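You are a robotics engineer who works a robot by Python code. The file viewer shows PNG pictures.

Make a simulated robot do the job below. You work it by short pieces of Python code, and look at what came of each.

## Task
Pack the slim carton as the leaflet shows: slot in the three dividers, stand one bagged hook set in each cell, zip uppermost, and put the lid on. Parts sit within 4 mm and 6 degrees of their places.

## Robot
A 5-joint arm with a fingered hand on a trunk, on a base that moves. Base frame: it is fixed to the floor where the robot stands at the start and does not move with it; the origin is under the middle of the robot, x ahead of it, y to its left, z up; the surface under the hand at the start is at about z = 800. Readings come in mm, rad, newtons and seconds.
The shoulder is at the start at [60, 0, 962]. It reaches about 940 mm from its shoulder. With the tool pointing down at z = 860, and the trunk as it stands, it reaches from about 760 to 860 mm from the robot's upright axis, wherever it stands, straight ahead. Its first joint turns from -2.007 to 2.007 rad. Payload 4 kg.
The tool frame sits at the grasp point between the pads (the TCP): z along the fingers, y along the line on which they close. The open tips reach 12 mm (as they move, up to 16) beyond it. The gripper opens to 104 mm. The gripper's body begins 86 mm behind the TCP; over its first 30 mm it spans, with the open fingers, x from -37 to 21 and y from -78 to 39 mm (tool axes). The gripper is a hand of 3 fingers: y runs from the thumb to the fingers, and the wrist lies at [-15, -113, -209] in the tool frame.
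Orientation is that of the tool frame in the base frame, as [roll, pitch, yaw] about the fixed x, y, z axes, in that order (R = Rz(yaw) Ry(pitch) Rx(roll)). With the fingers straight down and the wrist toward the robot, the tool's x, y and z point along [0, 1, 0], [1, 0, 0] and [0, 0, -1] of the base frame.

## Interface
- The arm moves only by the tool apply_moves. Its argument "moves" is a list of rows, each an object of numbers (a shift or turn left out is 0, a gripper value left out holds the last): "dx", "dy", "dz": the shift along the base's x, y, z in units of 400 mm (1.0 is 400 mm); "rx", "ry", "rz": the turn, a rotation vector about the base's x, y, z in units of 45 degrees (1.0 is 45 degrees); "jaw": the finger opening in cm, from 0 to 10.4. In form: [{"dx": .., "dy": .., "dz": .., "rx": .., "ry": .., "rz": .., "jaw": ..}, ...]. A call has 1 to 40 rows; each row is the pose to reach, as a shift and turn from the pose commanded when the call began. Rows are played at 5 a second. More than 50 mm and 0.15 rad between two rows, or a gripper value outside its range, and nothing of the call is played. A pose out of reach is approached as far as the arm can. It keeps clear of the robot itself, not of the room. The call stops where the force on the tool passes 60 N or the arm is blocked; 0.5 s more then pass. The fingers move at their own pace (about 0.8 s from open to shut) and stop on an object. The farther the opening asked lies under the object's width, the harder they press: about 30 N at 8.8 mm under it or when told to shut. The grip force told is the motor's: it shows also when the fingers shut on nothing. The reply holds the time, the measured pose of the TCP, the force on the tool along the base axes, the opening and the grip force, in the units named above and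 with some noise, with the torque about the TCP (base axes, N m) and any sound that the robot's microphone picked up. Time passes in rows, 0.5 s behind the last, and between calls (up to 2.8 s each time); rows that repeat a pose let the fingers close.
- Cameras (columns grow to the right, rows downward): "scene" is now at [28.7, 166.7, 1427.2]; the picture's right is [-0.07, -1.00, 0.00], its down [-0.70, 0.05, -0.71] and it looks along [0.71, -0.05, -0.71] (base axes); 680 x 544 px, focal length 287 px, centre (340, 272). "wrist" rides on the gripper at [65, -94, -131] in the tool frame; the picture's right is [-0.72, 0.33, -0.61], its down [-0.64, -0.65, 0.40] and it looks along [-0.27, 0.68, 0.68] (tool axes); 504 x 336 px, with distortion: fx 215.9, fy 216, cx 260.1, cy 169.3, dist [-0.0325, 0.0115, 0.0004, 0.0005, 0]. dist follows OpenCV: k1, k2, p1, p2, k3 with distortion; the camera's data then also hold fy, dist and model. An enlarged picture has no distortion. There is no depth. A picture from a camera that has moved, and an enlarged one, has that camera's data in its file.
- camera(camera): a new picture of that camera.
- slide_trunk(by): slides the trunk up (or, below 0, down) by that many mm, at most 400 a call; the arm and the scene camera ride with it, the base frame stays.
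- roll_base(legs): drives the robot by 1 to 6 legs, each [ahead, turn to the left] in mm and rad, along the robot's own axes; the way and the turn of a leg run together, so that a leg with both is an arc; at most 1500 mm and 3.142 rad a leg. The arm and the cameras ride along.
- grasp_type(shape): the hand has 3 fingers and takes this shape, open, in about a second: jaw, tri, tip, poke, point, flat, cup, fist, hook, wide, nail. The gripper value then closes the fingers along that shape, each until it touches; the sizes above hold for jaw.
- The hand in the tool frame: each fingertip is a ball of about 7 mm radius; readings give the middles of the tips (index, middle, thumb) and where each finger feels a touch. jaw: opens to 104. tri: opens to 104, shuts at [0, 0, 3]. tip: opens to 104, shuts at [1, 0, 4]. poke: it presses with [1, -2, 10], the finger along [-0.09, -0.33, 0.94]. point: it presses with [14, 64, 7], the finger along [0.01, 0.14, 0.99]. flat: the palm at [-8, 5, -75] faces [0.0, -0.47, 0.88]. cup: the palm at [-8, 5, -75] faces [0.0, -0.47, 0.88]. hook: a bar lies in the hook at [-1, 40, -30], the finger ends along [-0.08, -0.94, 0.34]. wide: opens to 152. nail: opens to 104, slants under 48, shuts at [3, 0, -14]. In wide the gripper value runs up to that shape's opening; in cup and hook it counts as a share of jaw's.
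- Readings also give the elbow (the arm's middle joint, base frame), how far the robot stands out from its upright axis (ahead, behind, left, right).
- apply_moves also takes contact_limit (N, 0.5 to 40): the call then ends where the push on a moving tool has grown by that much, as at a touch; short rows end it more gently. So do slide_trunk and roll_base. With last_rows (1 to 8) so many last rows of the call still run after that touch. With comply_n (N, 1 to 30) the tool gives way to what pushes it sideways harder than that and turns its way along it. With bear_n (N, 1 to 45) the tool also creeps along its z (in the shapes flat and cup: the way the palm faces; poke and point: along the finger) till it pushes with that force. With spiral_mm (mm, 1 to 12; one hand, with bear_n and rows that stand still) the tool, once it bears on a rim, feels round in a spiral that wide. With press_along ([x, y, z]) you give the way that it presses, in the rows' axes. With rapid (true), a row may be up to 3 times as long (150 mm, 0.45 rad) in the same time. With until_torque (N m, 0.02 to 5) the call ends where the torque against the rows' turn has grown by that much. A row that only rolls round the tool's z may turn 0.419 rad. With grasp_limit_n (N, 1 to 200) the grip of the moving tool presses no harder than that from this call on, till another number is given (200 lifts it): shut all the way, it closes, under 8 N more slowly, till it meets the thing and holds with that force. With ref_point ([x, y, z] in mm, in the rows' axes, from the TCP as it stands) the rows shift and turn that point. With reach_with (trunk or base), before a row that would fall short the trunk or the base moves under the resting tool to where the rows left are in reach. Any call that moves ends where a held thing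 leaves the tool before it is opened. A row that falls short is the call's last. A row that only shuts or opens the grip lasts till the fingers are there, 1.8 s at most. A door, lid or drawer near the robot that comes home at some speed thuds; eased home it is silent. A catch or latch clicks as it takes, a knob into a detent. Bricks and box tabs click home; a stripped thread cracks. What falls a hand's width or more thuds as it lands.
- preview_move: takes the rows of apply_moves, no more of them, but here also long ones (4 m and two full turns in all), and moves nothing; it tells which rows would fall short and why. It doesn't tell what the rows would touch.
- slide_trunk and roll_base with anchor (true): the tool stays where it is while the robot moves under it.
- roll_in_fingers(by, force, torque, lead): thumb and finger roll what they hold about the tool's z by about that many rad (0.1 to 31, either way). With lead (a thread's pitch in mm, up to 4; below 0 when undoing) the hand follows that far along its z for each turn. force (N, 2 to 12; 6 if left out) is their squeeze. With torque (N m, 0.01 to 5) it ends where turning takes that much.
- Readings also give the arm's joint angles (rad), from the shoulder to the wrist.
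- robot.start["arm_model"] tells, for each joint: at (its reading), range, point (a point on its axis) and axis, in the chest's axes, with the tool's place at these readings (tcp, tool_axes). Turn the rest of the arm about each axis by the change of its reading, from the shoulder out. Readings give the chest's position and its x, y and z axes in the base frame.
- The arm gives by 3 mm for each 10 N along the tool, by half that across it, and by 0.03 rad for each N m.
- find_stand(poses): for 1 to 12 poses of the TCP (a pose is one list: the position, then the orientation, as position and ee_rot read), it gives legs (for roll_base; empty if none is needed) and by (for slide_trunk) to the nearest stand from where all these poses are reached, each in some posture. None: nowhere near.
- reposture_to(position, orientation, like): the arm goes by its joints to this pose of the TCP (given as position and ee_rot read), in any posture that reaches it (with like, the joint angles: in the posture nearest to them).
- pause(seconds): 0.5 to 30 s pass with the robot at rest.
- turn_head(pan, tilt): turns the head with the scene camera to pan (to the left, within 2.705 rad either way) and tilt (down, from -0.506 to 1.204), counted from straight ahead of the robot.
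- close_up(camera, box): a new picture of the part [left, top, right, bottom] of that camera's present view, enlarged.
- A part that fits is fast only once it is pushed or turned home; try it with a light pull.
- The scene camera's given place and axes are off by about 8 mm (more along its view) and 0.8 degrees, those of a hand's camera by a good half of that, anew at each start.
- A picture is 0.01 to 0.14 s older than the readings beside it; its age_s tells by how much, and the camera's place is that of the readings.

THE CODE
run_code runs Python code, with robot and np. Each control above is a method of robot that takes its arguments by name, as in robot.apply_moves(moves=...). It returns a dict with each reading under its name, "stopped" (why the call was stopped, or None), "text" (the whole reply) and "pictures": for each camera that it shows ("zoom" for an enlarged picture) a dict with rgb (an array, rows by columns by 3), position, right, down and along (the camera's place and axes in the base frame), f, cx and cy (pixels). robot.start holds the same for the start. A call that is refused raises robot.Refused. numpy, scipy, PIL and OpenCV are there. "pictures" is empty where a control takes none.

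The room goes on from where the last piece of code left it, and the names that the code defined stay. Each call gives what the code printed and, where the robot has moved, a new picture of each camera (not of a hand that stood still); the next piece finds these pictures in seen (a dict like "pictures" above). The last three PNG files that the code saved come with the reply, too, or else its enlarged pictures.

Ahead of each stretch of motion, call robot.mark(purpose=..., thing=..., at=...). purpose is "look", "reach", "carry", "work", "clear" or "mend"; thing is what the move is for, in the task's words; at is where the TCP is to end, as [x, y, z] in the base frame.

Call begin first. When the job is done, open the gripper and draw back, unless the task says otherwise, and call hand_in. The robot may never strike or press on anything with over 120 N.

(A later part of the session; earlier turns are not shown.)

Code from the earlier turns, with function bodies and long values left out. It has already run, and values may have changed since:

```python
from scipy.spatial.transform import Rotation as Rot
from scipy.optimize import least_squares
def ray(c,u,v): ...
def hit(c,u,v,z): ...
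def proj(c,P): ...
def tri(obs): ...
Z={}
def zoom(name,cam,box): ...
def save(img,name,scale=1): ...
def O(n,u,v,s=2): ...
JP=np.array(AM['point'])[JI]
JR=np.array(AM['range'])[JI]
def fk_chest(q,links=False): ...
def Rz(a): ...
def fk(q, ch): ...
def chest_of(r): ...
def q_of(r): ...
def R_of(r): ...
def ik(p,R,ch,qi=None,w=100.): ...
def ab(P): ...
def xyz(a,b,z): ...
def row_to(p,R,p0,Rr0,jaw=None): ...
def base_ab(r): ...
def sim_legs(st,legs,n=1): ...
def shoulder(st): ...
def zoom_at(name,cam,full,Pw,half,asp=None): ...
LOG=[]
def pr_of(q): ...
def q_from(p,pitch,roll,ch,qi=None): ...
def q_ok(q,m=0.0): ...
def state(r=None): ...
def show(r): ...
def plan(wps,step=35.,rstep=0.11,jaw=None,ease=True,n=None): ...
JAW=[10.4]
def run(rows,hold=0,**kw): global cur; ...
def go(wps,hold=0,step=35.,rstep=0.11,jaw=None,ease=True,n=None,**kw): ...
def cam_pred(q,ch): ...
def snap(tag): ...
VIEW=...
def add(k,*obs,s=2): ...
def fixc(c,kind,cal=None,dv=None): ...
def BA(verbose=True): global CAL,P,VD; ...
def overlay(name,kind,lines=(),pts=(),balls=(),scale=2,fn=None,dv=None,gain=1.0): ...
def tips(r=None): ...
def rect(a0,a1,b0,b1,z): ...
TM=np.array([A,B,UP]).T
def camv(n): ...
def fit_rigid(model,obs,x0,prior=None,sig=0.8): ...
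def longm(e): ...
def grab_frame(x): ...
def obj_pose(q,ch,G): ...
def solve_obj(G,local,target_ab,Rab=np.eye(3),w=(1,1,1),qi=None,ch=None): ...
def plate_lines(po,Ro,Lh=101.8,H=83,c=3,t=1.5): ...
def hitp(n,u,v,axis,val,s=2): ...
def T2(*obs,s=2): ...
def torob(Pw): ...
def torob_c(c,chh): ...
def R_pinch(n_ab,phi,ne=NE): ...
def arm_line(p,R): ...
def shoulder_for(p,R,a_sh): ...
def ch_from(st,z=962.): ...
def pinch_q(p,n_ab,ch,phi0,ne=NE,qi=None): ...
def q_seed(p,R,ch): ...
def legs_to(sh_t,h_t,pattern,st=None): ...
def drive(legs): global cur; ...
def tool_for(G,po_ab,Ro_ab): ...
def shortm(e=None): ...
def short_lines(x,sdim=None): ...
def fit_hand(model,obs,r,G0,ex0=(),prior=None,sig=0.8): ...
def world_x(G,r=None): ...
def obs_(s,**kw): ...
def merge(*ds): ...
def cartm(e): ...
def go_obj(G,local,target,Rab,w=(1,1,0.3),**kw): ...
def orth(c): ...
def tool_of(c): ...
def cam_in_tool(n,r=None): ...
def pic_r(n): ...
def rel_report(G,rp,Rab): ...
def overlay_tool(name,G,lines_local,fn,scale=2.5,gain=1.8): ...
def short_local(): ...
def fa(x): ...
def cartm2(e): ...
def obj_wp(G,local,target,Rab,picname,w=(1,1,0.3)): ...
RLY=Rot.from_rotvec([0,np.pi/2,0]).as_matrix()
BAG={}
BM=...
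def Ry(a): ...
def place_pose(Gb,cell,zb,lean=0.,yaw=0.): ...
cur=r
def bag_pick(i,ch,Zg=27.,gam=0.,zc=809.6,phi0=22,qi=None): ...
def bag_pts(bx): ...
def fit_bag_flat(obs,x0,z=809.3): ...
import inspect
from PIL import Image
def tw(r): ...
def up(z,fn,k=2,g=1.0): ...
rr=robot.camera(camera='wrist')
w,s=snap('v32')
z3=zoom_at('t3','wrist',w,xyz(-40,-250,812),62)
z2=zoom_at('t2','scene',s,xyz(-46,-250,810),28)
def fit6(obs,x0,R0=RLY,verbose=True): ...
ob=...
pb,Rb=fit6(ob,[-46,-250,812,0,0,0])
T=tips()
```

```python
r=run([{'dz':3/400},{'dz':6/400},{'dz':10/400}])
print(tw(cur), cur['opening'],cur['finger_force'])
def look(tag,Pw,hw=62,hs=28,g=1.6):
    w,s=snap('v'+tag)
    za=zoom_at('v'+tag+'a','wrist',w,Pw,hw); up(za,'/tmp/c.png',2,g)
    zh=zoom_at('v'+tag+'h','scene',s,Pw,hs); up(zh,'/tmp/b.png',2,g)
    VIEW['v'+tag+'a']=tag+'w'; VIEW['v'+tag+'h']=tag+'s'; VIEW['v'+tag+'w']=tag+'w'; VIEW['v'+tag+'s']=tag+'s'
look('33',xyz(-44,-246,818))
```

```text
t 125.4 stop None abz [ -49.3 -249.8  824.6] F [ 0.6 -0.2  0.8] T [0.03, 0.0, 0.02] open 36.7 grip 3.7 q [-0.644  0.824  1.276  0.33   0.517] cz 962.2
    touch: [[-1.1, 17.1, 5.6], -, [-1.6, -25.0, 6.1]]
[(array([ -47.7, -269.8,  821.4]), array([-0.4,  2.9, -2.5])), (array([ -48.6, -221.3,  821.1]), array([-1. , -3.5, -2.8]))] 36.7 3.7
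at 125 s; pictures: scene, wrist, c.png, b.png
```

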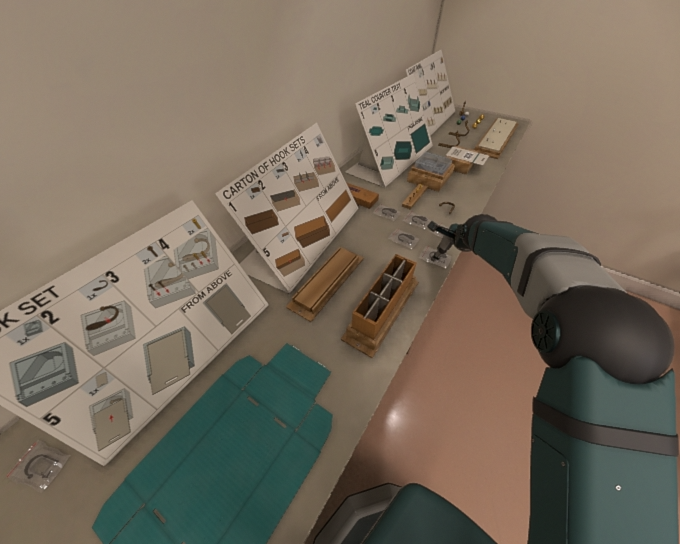

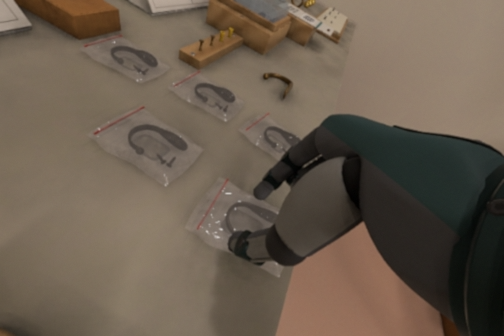

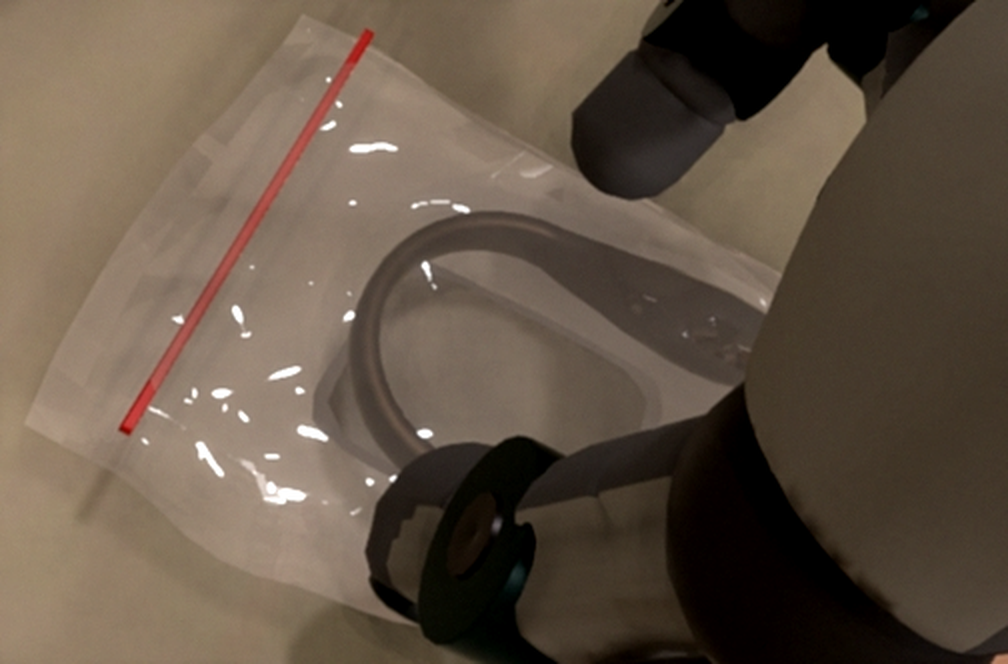

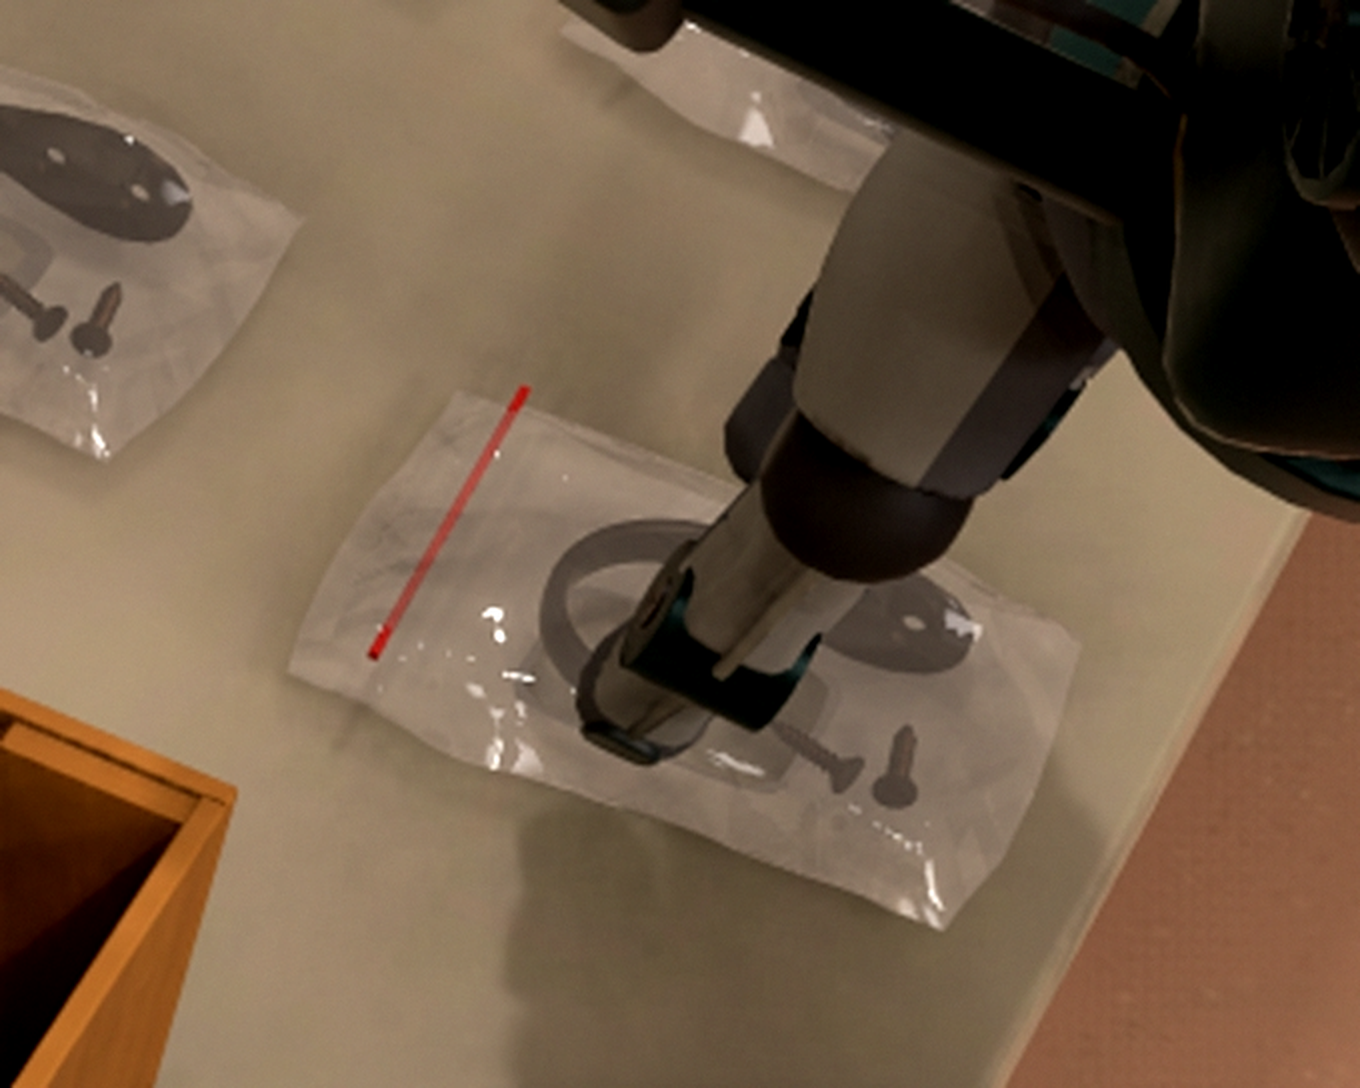

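```python
robot.mark(purpose='mend',thing='bagged hook set',at=list(map(float,xyz(-42,-245,814))))
r=robot.grasp_type(shape='nail'); cur=r; LOG.append(r); JAW[0]=10.4; show(r); print(r['fingertips'])
r=run([{'jaw':5.8}],grasp_limit_n=200); print(r['fingertips'])
look('34',xyz(-44,-246,818),hw=70,hs=30)
```

```text
t 126.3 stop None abz [ -49.3 -249.8  824.1] F [ 0.3 -0.4  0.2] T [-0.01, 0.0, -0.02] open 93.4 grip 0.0 q [-0.644  0.824  1.276  0.33   0.517] cz 962.2
[[-0.5, 56.1, 3.1], [-9.1, -4.0, -47.7], [-0.1, -58.6, 1.3]]
t 127.7 stop None abz [ -49.4 -249.9  824.2] F [0.6 0.1 0.6] T [-0.01, -0.03, 0.04] open 58.5 grip 0.0 q [-0.644  0.824  1.276  0.33   0.517] cz 962.2
    mean force: [0.01, -0.26, 0.08]
[[-0.5, 36.3, -6.4], [-9.2, -4.7, -46.9], [1.1, -35.7, -6.6]]
at 128 s; pictures: scene, wrist, c.png, b.png
```

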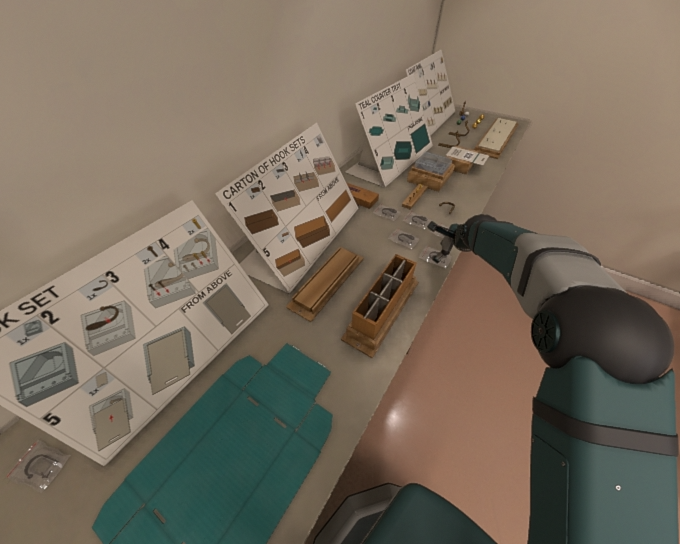

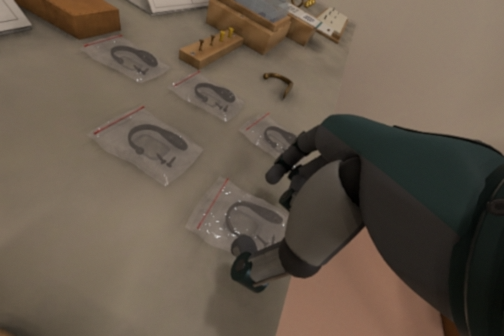

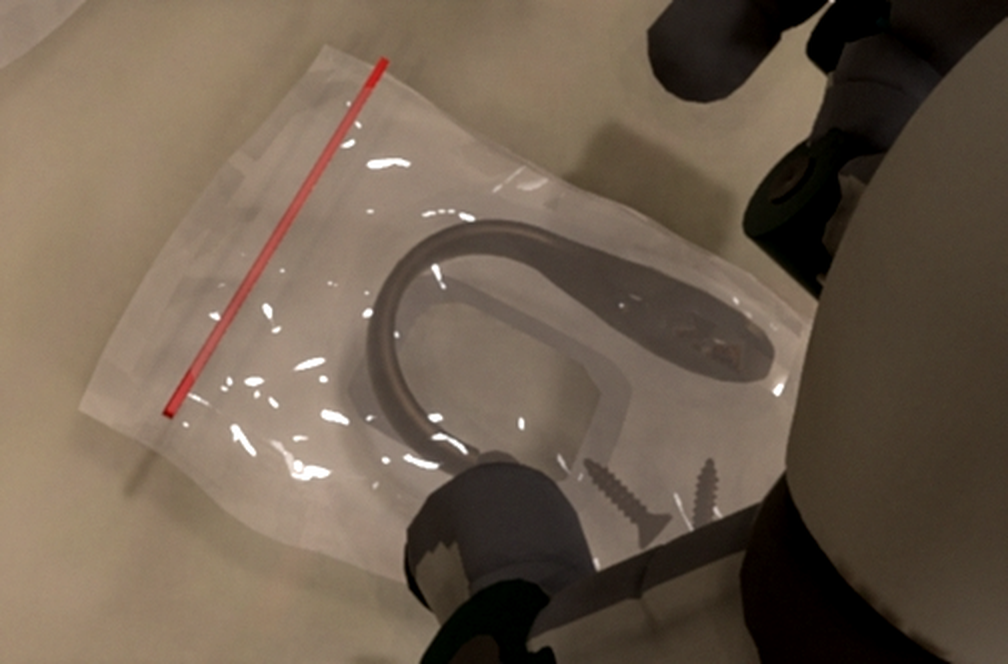

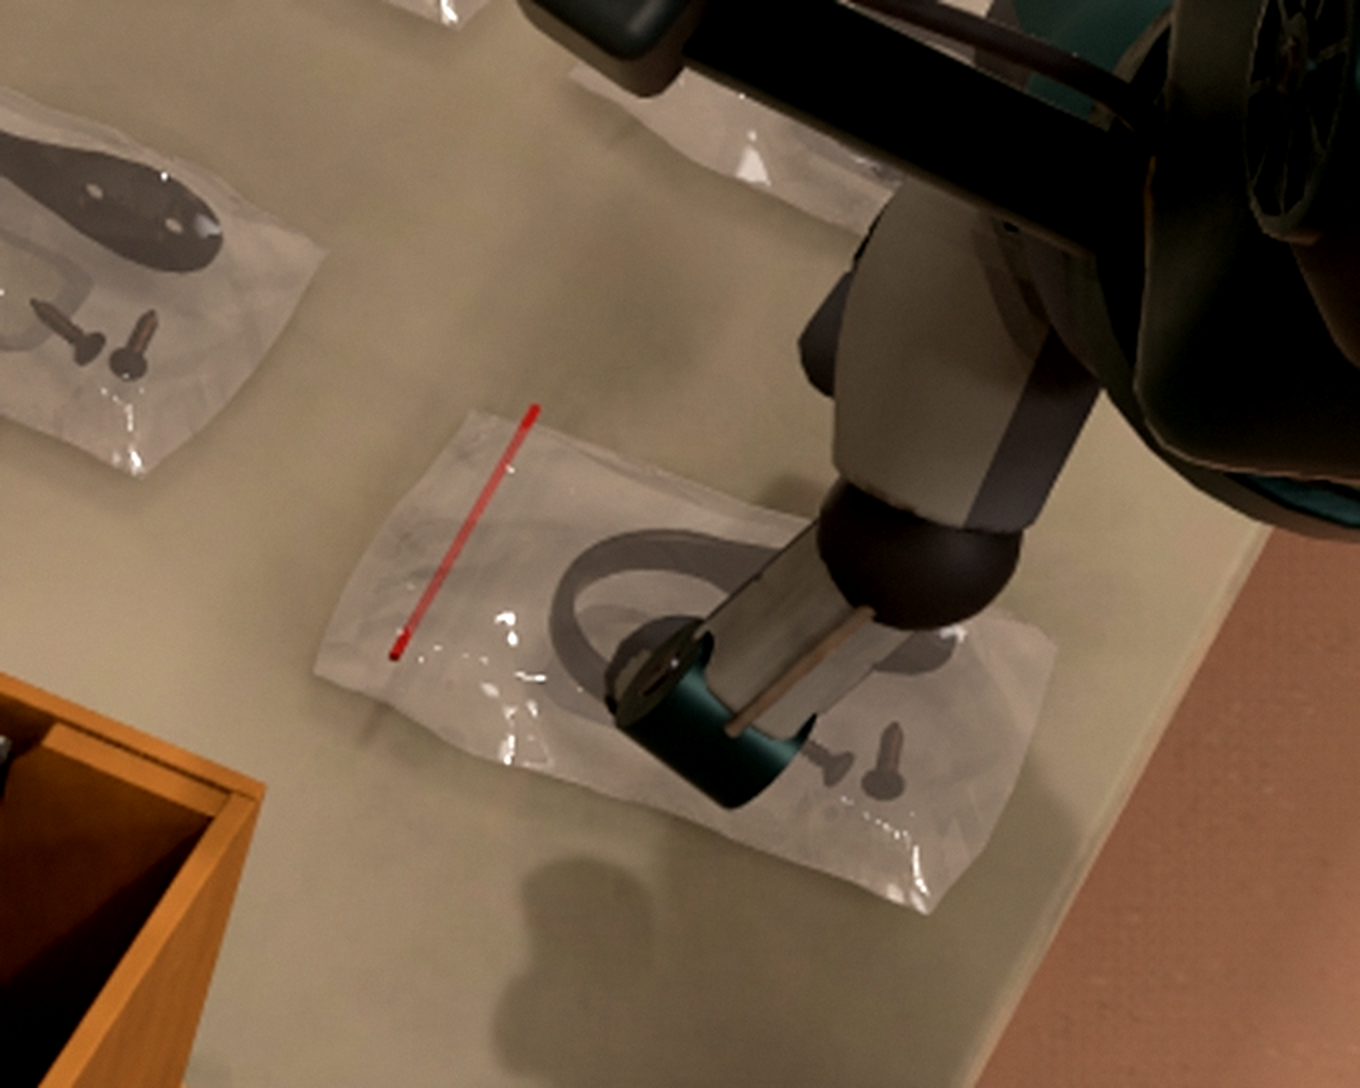

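```python
ob=obs_(2,zL=[('v34a',168,415),('v34h',394,657)],zR=[('v34a',385,61),('v34h',535,407)],tl=[('v34a',79,408),('v34h',314,672)],tr=[('v34a',325,45),('v34h',472,411)],bl=[('v34h',928,913)],br=[('v34h',1058,648)])
pb,Rb=fit6(ob,[-46,-250,812,0,0,0])
BAG[1]=fit_bag_flat(ob,BAG[1])
print(ab(pic_r('v34a')['position']), ab(state()[2]))
def bag_pick2(i,ch,Zg,zc,pin,phi0=22,qi=None,gam=0.,tilt=0.,dy=0.):
    bx=BAG[i]; Rb=Rz(bx[2])@RLY; n=Rz(bx[2]+np.radians(gam))@[0,-np.cos(np.radians(tilt)),-np.sin(np.radians(tilt))]
    c=np.r_[bx[:2],zc]+Rb@[0,dy,Zg]; pc=xyz(*c); p=pc+[0,0,3.5]; q=qi
    for it in range(4):
        q,e=pinch_q(p,n,ch,np.radians(phi0),ne=np.array([0,1.,0]),qi=q); R=fk(q,ch)[1]; p=pc-R@np.array(pin)
    pb=xyz(*bx[:2],809.3); G=(R.T@(pb-p),R.T@TM@Rb)
    return q,e,p,G,np.degrees(np.arccos(-R[2,2]))
ch,q,p,R=state()
qg,e,pg,G,phi=bag_pick2(1,ch,Zg=16.,zc=810.,pin=[0.3,-0.3,-6.5],qi=q)
print(qg,e,ab(pg),phi)
```

```text
pos [ -49.3 -246.2  810.5] rot deg [ 0.4 -0.4  2. ] off [ 0.2  2.6 -0.5] res [-0.5 -0.2  0.1 -0.2  0.7 -0.6  1.2  0.6 -0.2  0.2  1.  -0.9 -0.   0.8 -0.3  1.1 -0.5  1.2 -1.3 -2.1  0.1  1.8 -0.3]
bag [ -49.  -245.6] 1.4 [-4.7  2.5  1.3 -3.4 -1.   2.6  4.4 -2.5 -3.6  2.5  2.5 -4.1 -1.1  3.8  3.4 -2.1 -0.3 -1.9  1.5 -5.1]
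[ -49.893 -250.97   824.269] [ -48.557 -250.107  825.332]
[-0.667  0.861  1.281  0.275  0.551] 4.57235293402494e-13 [ -30.998 -245.474  803.8  ] 20.306140416390928
at 128 s; pictures: none, as the robot has not moved
```

```python
BAG[1][1]=-246.0
qg,e,pg,G,phi=bag_pick2(1,ch,Zg=16.,zc=810.,pin=[0.3,-0.3,-6.0],qi=q)
pr=pr_of(qg)
robot.mark(purpose='mend',thing='bagged hook set',at=list(map(float,pg)))
r=go([(pg+[0,0,12.0],pr[0],pr[1],6.15),(pg+[0,0,3.0],pr[0],pr[1],6.15)],n=4)
print(tw(cur),cur['fingertips'])
r=run([{'dz':-2/400},{'dz':-4/400},{'dz':-6/400}],contact_limit=4)
print(tw(cur),cur['fingertips'])
look('35',xyz(-36,-246,812),hw=70,hs=30)
```

```text
t 128.8 stop None abz [ -31.8 -245.2  806.5] F [-0.3  0.7  0.1] T [0.03, -0.03, 0.0] open 60.9 grip 0.0 q [-0.667  0.855  1.281  0.283  0.543] cz 962.2
[(array([ -31.9, -283.7,  810.5]), None), (array([ -34.6, -206.5,  811.5]), None)] [[0.1, 38.5, -4.2], [-9.2, -4.7, -46.9], [0.3, -38.8, -5.3]]
t 130.0 stop stopped in row 3: the force on the tool changed by as much as was asked; the commanded pose now lies on the row's line, as far along as the tool got abz [ -32.5 -245.4  806.7] F [-0.1  0.1  0.7] T [0.0, 0.0, 0.02] open 60.9 grip 0.1 q [-0.667  0.859  1.278  0.283  0.543] cz 962.2
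    touch: [-, -, [-2.2, -37.6, 4.8]]
[(array([ -32.6, -283.9,  810.7]), None), (array([ -34.8, -207.2,  811.1]), array([ 0.7, -0.6, -9.7]))] [[0.1, 38.5, -4.2], [-9.2, -4.7, -46.9], [0.5, -38.2, -4.5]]
at 130 s; pictures: scene, wrist, c.png, b.png
```

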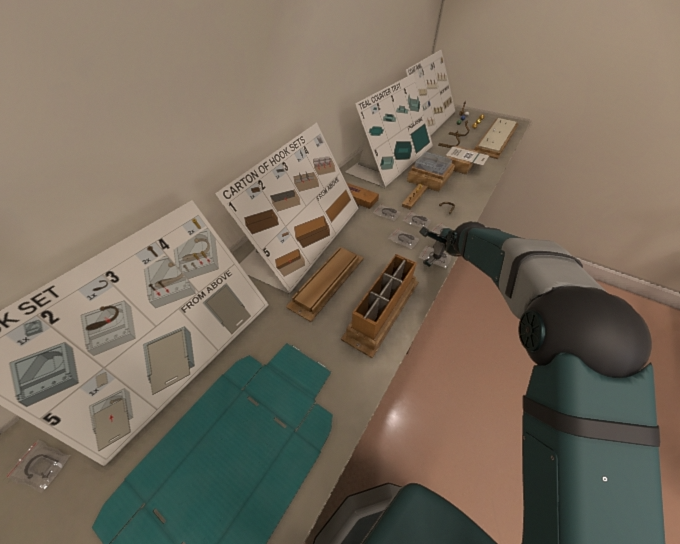

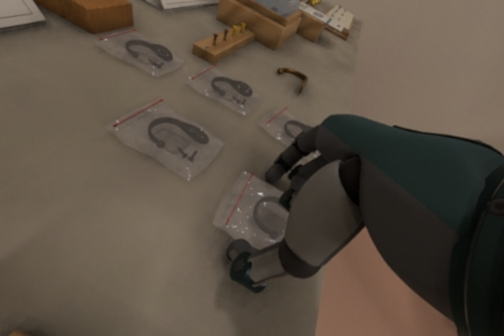

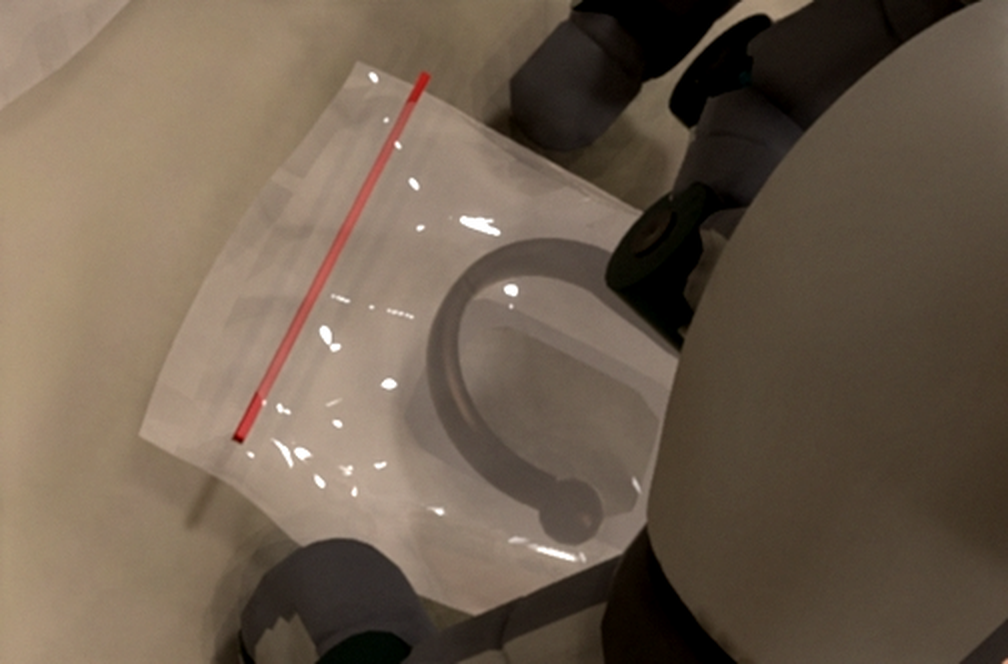

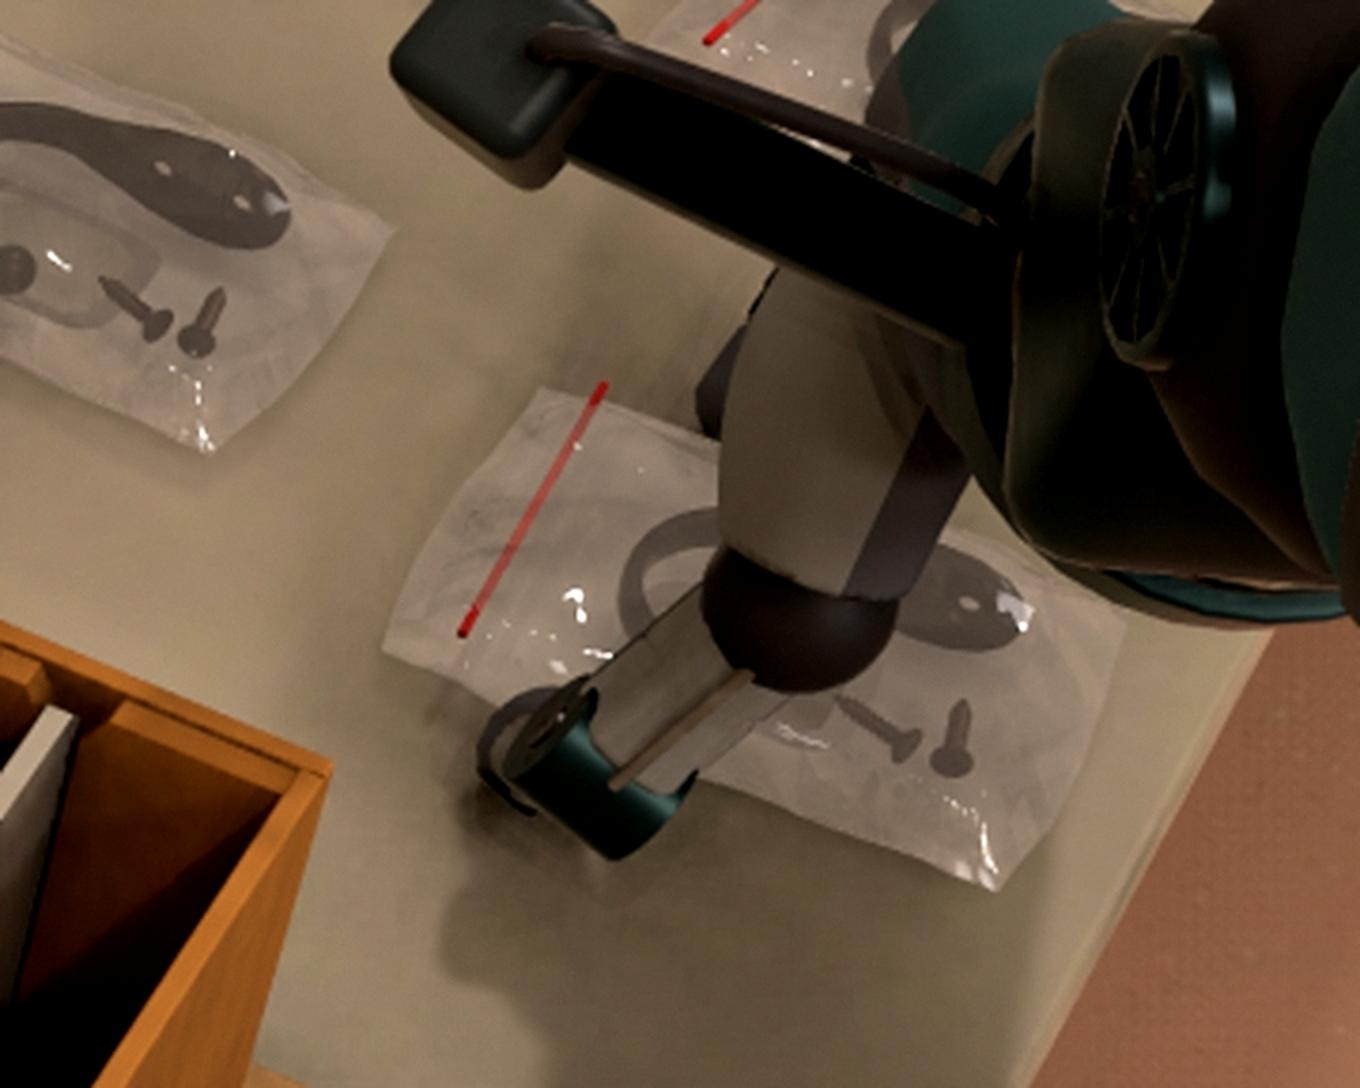

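```python
zt=R_of(cur)[:,2]
def rowz(d,jaw=None):
    v=zt*d/400; o=dict(dx=float(v[0]),dy=float(v[1]),dz=float(v[2]))
    if jaw is not None: o['jaw']=jaw
    return o
r=run([rowz(2.5,6.15),rowz(4.3,5.75),rowz(6.2,5.4),rowz(7.6,5.05),rowz(8.0,4.7)],grasp_limit_n=10)
print(tw(cur),cur['fingertips'],cur['touch'])
look('36',xyz(-36,-246,812),hw=70,hs=30)
```

```text
t 131.6 stop None abz [ -29.4 -244.8  801.9] F [-0.   0.7  5.1] T [0.07, 0.04, 0.01] open 56.3 grip 5.1 q [-0.67   0.869  1.271  0.281  0.546] cz 962.2
    touch: [[-1.2, 29.1, -5.2], -, [-1.6, -31.3, -1.1]]
[(array([ -29.4, -276.7,  809.5]), array([-2. ,  2.6, -3.1])), (array([ -31.9, -210.2,  810.7]), array([-0.4, -3.4, -8.3]))] [[1.7, 31.8, -7.5], [-9.1, -3.7, -53.8], [1.7, -34.7, -8.7]] [[-1.2, 29.1, -5.2], None, [-1.6, -31.3, -1.1]]
at 132 s; pictures: scene, wrist, c.png, b.png
```

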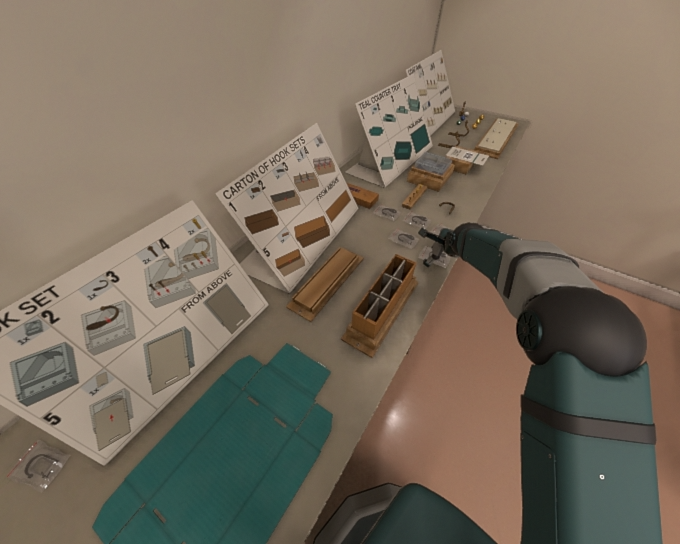

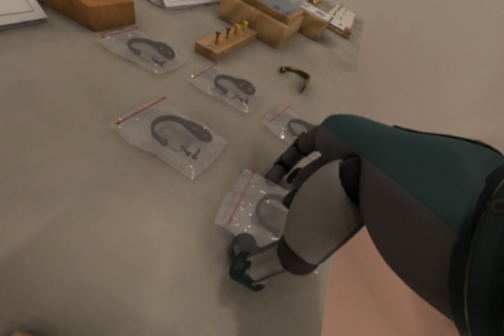

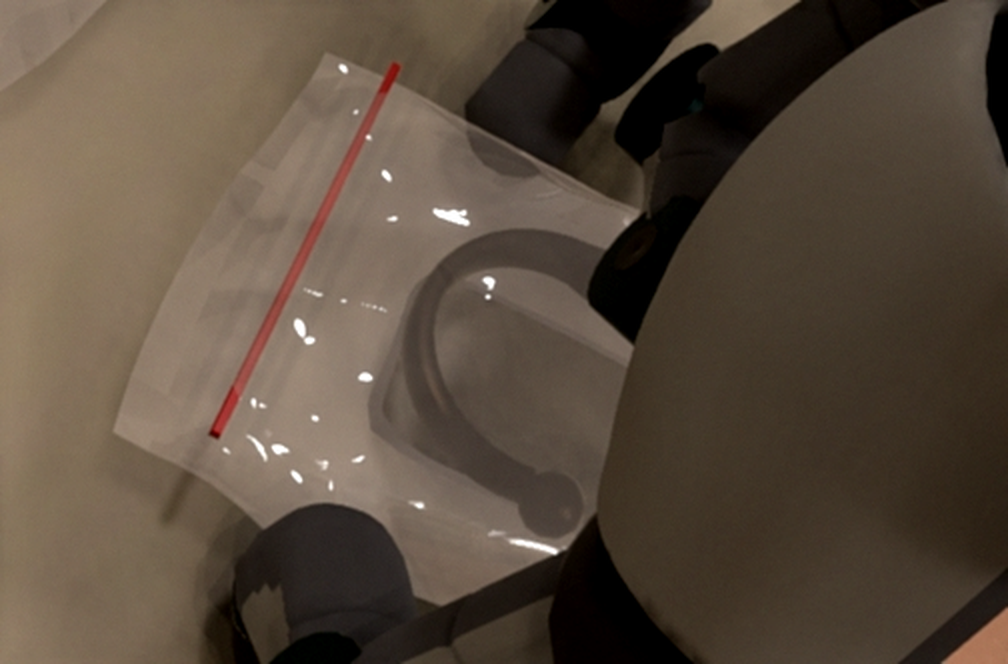

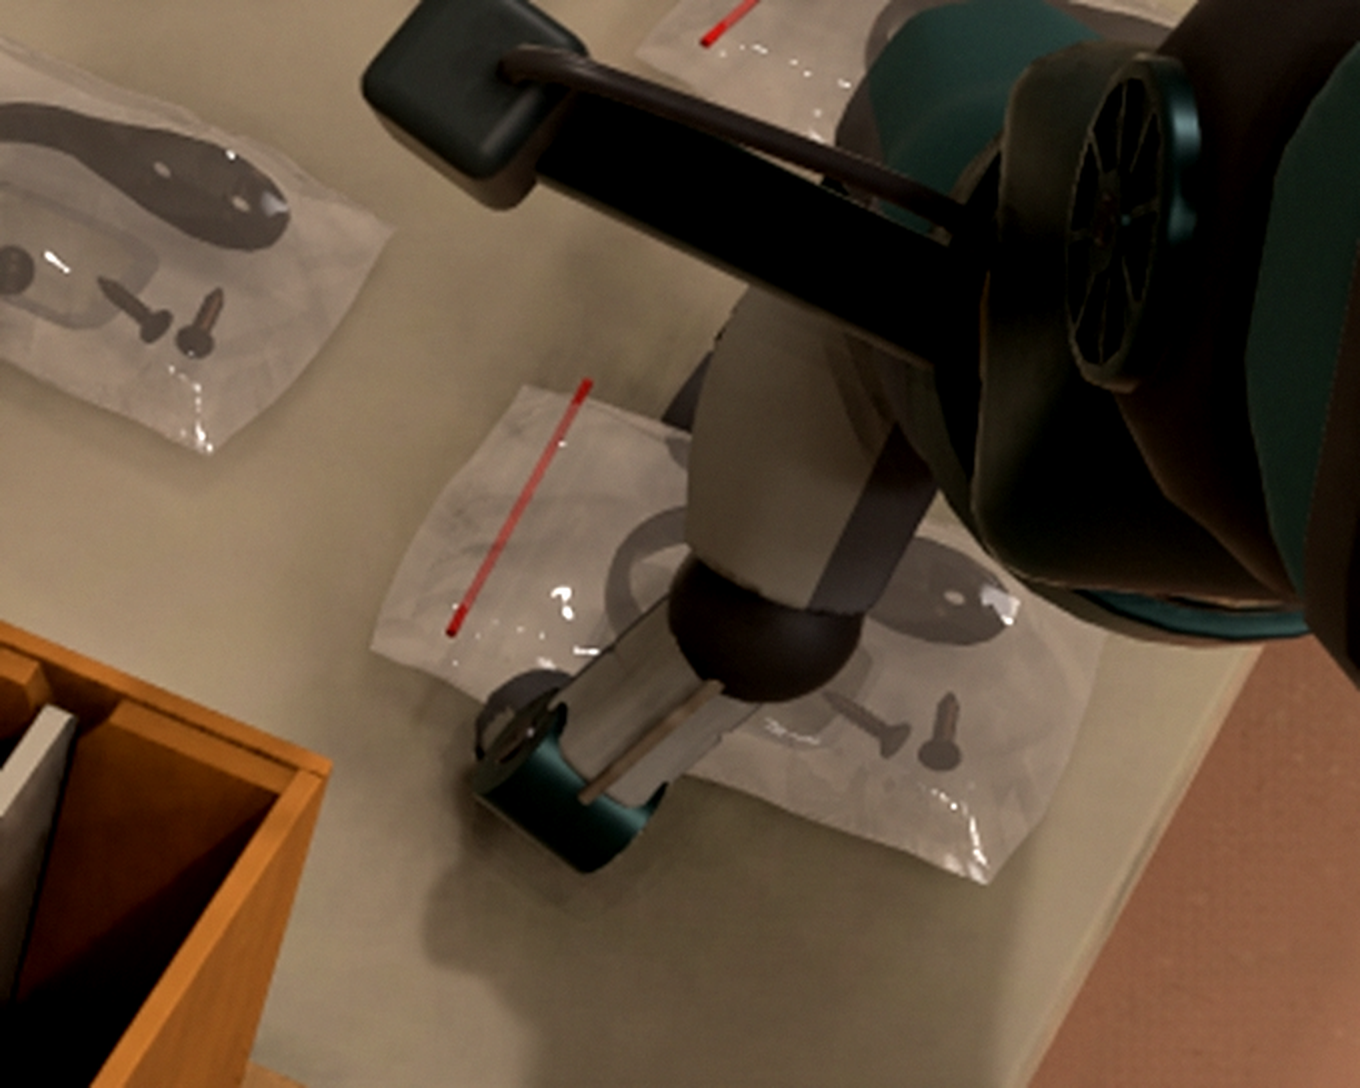

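```python
robot.mark(purpose='carry',thing='bagged hook set',at=list(map(float,xyz(-29,-245,812))))
r=run([{'dz':3/400},{'dz':6/400},{'dz':9/400}])
print(tw(cur),cur['fingertips'],cur.get('touch'))
look('37',xyz(-36,-246,816),hw=70,hs=30)
```

```text
t 132.7 stop None abz [ -29.5 -245.9  807.1] F [ 0.1  0.3 -0.4] T [-0.01, 0.01, 0.02] open 54.4 grip 8.2 q [-0.67   0.862  1.267  0.29   0.545] cz 962.2
    touch: [[0.1, 28.3, -4.8], -, [-1.0, -27.9, -2.0]]
[(array([ -31.4, -276.6,  815.7]), array([ 1.2,  2.3, -4.1])), (array([ -33.6, -214.4,  816.6]), array([ 1.5, -3.7, -7.9]))] [[0.3, 30.6, -9.1], [-9.1, -3.7, -53.8], [0.4, -31.7, -9.9]] [[0.1, 28.3, -4.8], None, [-1.0, -27.9, -2.0]]
at 133 s; pictures: scene, wrist, c.png, b.png
```

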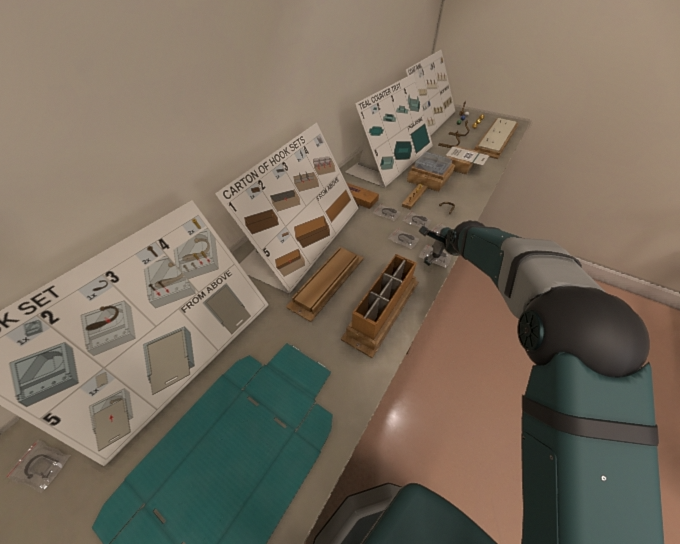

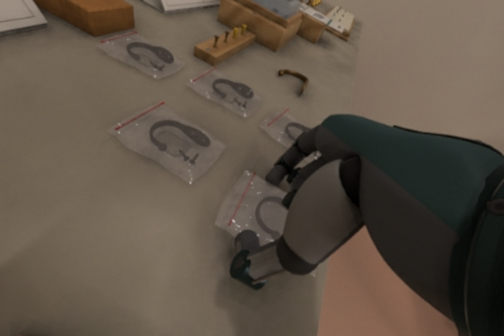

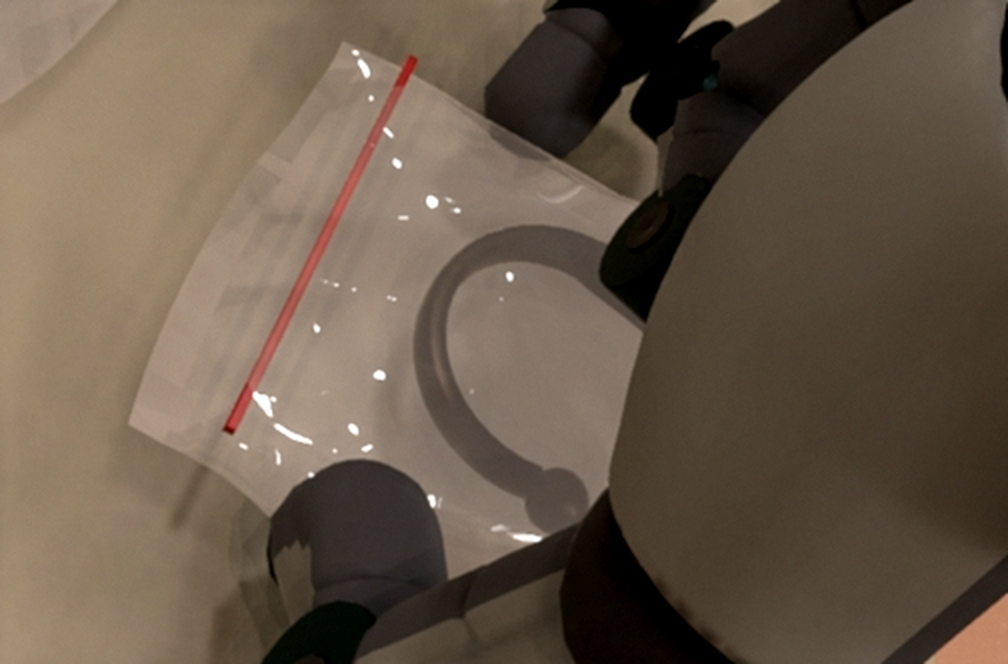

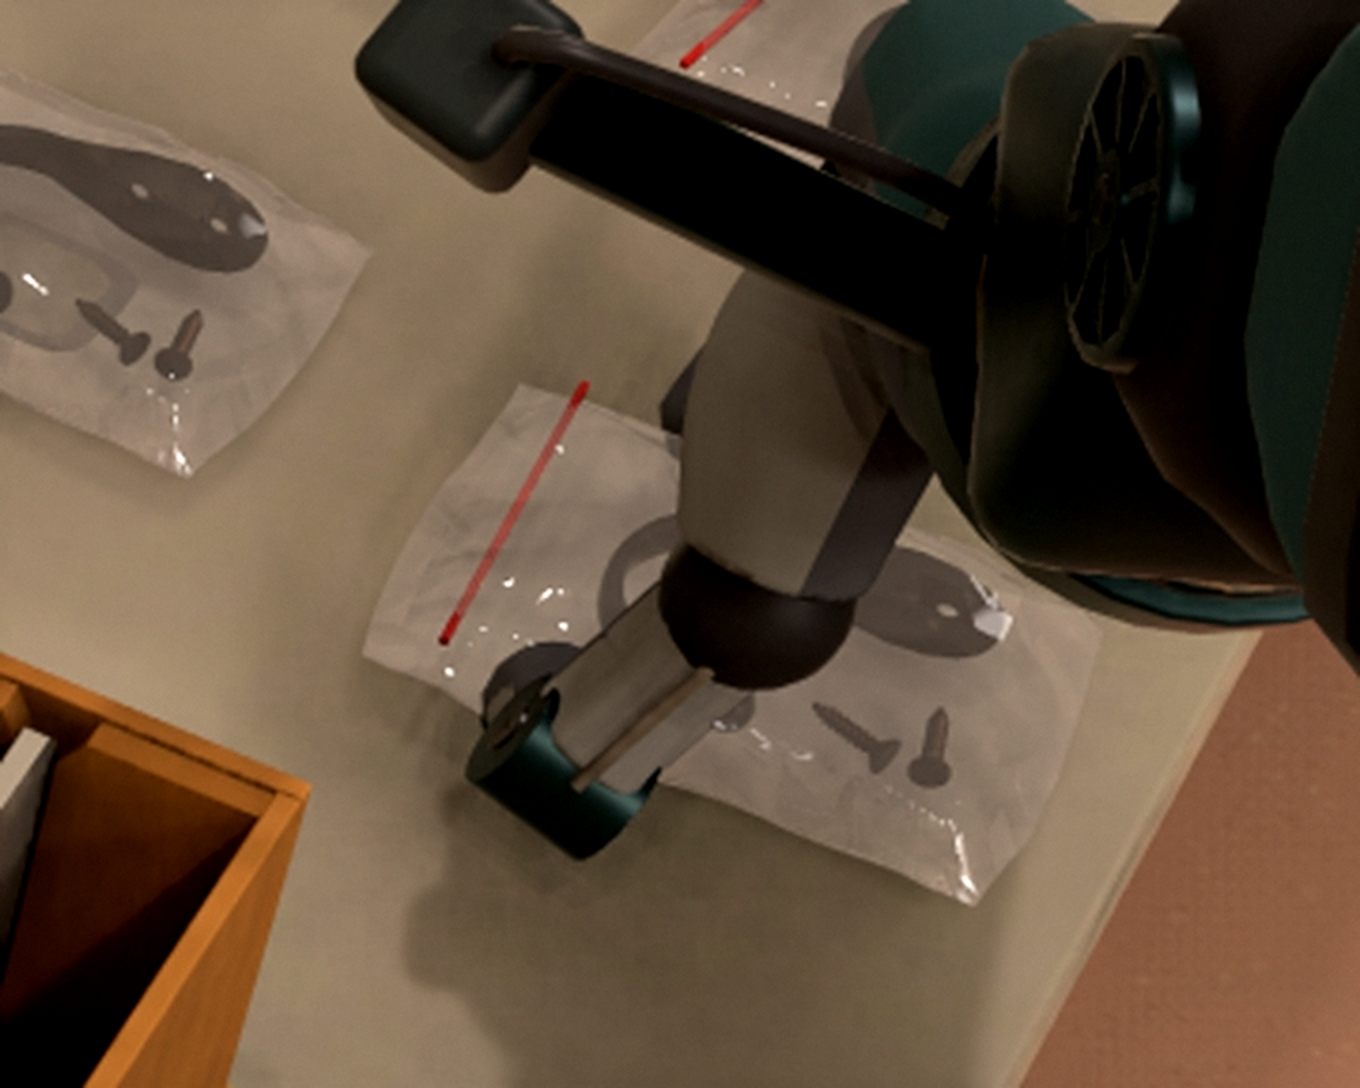

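```python
ob=obs_(2,zL=[('v37a',230,432),('v37h',444,641)],zR=[('v37a',413,58),('v37h',584,385)],tl=[('v37a',129,423),('v37h',364,655)],tr=[('v37a',343,42),('v37h',519,384)],bl=[('v37h',976,903)],ball=[('v37a',556,500)])
pb,Rb=fit6(ob,[-46,-246,812,0,0,0])
rp=pic_r('v37a'); Rt=R_of(rp); pt=np.array(rp['position'])
G=(Rt.T@(xyz(*pb)-pt),Rt.T@TM@Rb); print(G)
for k in (0,2): print('tip in bag frame',G[1].T@(np.array(cur['fingertips'][k])-G[0]),'touch',G[1].T@(np.array(cur['touch'][k])-G[0]))
print(JR)
```

```text
pos [ -47.5 -247.4  811.8] rot deg [-1.4 -1.6  2.7] off [-0.7  1.5 -0.8] res [-0.8 -0.5 -0.2  0.5 -0.3 -0.8  0.7 -1.   1.1  0.7  0.6 -0.4 -0.5  0.5 -0.1  0.9 -1.  -0.1  0.3  0.3 -0.5  1.  -0.5]
(array([-15.268,   0.247, -10.744]), array([[-0.316, -0.023,  0.948],
       [ 0.025, -1.   , -0.015],
       [ 0.948,  0.019,  0.317]]))
tip in bag frame [ -2.597 -30.659  14.82 ] touch [  1.486 -28.274  16.027]
tip in bag frame [-4.957 31.596 15.617] touch [ 3.074 27.98  16.732]
[[-1.955  1.955]
 [-0.314  2.705]
 [ 0.035  2.566]
 [-2.007  2.007]
 [-3.002  3.002]]
at 133 s; pictures: none, as the robot has not moved
```

```python
G1=G
w,s=snap('v38'); VIEW['v38w']='38w'; VIEW['v38s']='38s'
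za=zoom('v38a','wrist',[230,110,380,210]); VIEW['v38a']='38w'
im=np.clip((za['rgb'].astype(float)/255)**0.55*300,0,255).astype(np.uint8)
Image.fromarray(im).resize((1008,672),Image.LANCZOS).save('/tmp/c.png')
rp=pic_r('v38a'); Rt=R_of(rp); pt=np.array(rp['position'])
def tool_ray(n,u,v):
    rp=pic_r(n); Rt=R_of(rp); o,d=ray(camv(n),u,v); return Rt.T@(o-np.array(rp['position'])),Rt.T@d
print([np.round(proj(camv('v38a'),pt+Rt@np.array(t))[0]*2) for t in cur['fingertips']])
print(robot.start['arm_model'])
```

```text
[array([291., 454.]), array([561., 579.]), array([124., 862.])]
{'at': [0.01152, 0.01239, 0.0, 1.86715, 0.0, 0.61628, -0.00942], 'range': [[-1.95477, 1.95477], [-0.31416, 2.70526], [0.0, 0.0], [0.03491, 2.56563], [0.0, 0.0], [-2.00713, 2.00713], [-3.00197, 3.00197]], 'point': [[60.0, -0.1, -99.9], [60.0, -0.1, 0.1], [61.2, -0.1, 101.9], [101.5, -0.6, 338.9], [221.0, -2.0, 340.1], [450.7, -4.6, 266.8], [492.9, -5.1, 210.9]], 'axis': [[0.0, 0.0001, -1.0], [0.0115, 0.9999, 0.0001], [0.0, 0.0, 0.0], [0.0115, 0.9999, 0.0001], [0.0, 0.0, 0.0], [0.0115, 0.9999, 0.0001], [0.6018, -0.0069, -0.7986]], 'slides': [False, False, False, False, False, False, False], 'tcp': [564.3, 8.9, 57.5], 'tool_axes': [[0.004, 1.0, -0.0056], [1.0, -0.004, 0.0], [0.0, -0.0056, -1.0]]}
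at 133 s; pictures: c.png
```

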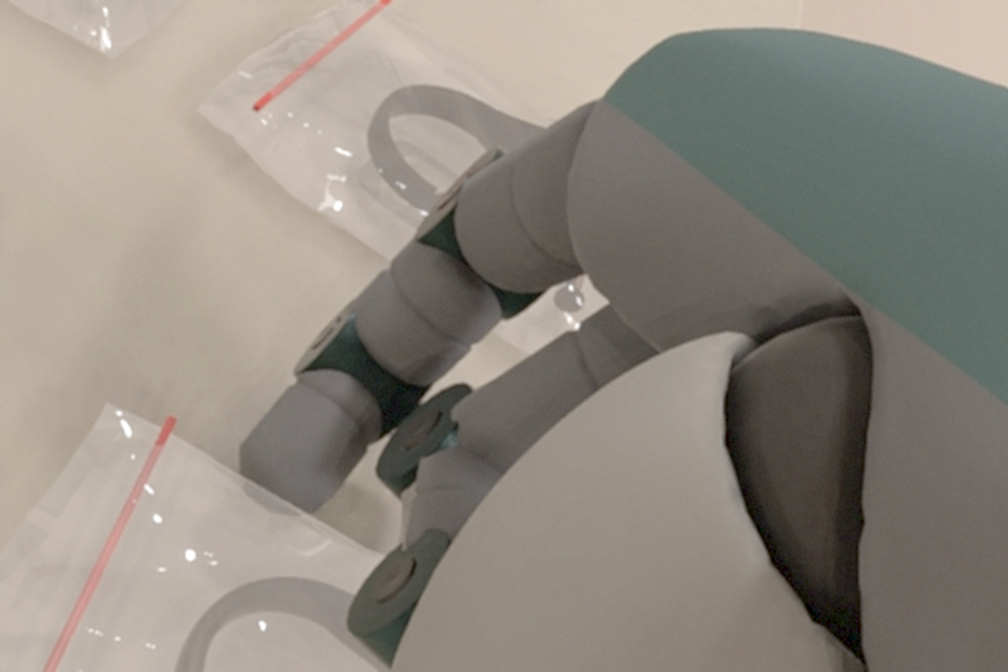

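```python
for nm,(u,v),xs in [('mid PIP',(425,432),(-4,-2,0)),('mid DIP',(397,578),(-4,-2,0)),('idx DIP',(326,338),(7,9,11)),('idx PIP',(455,195),(9,11,13))]:
    o,d=tool_ray('v38a',u/2,v/2)
    print(nm,[np.round(o+d*(x-o[0])/d[0],1) for x in xs])
# link lengths
print(np.linalg.norm(JP[2]-JP[1]),np.linalg.norm(JP[3]-JP[2]))
```

```text
mid PIP [array([ -4. ,  26.1, -31.2]), array([ -2. ,  22.4, -34.2]), array([  0. ,  18.7, -37.2])]
mid DIP [array([ -4. ,   0.5, -34.8]), array([ -2. ,  -2.4, -37.6]), array([  0. ,  -5.3, -40.5])]
idx DIP [array([  7. ,  41.7, -18.5]), array([  9. ,  36.8, -22.6]), array([ 11. ,  31.9, -26.6])]
idx PIP [array([  9. ,  53.7, -40.5]), array([ 11. ,  48.1, -43.8]), array([ 13. ,  42.6, -47.2])]
341.3325944002418 356.5880676635156
at 133 s; pictures: none, as the robot has not moved
```

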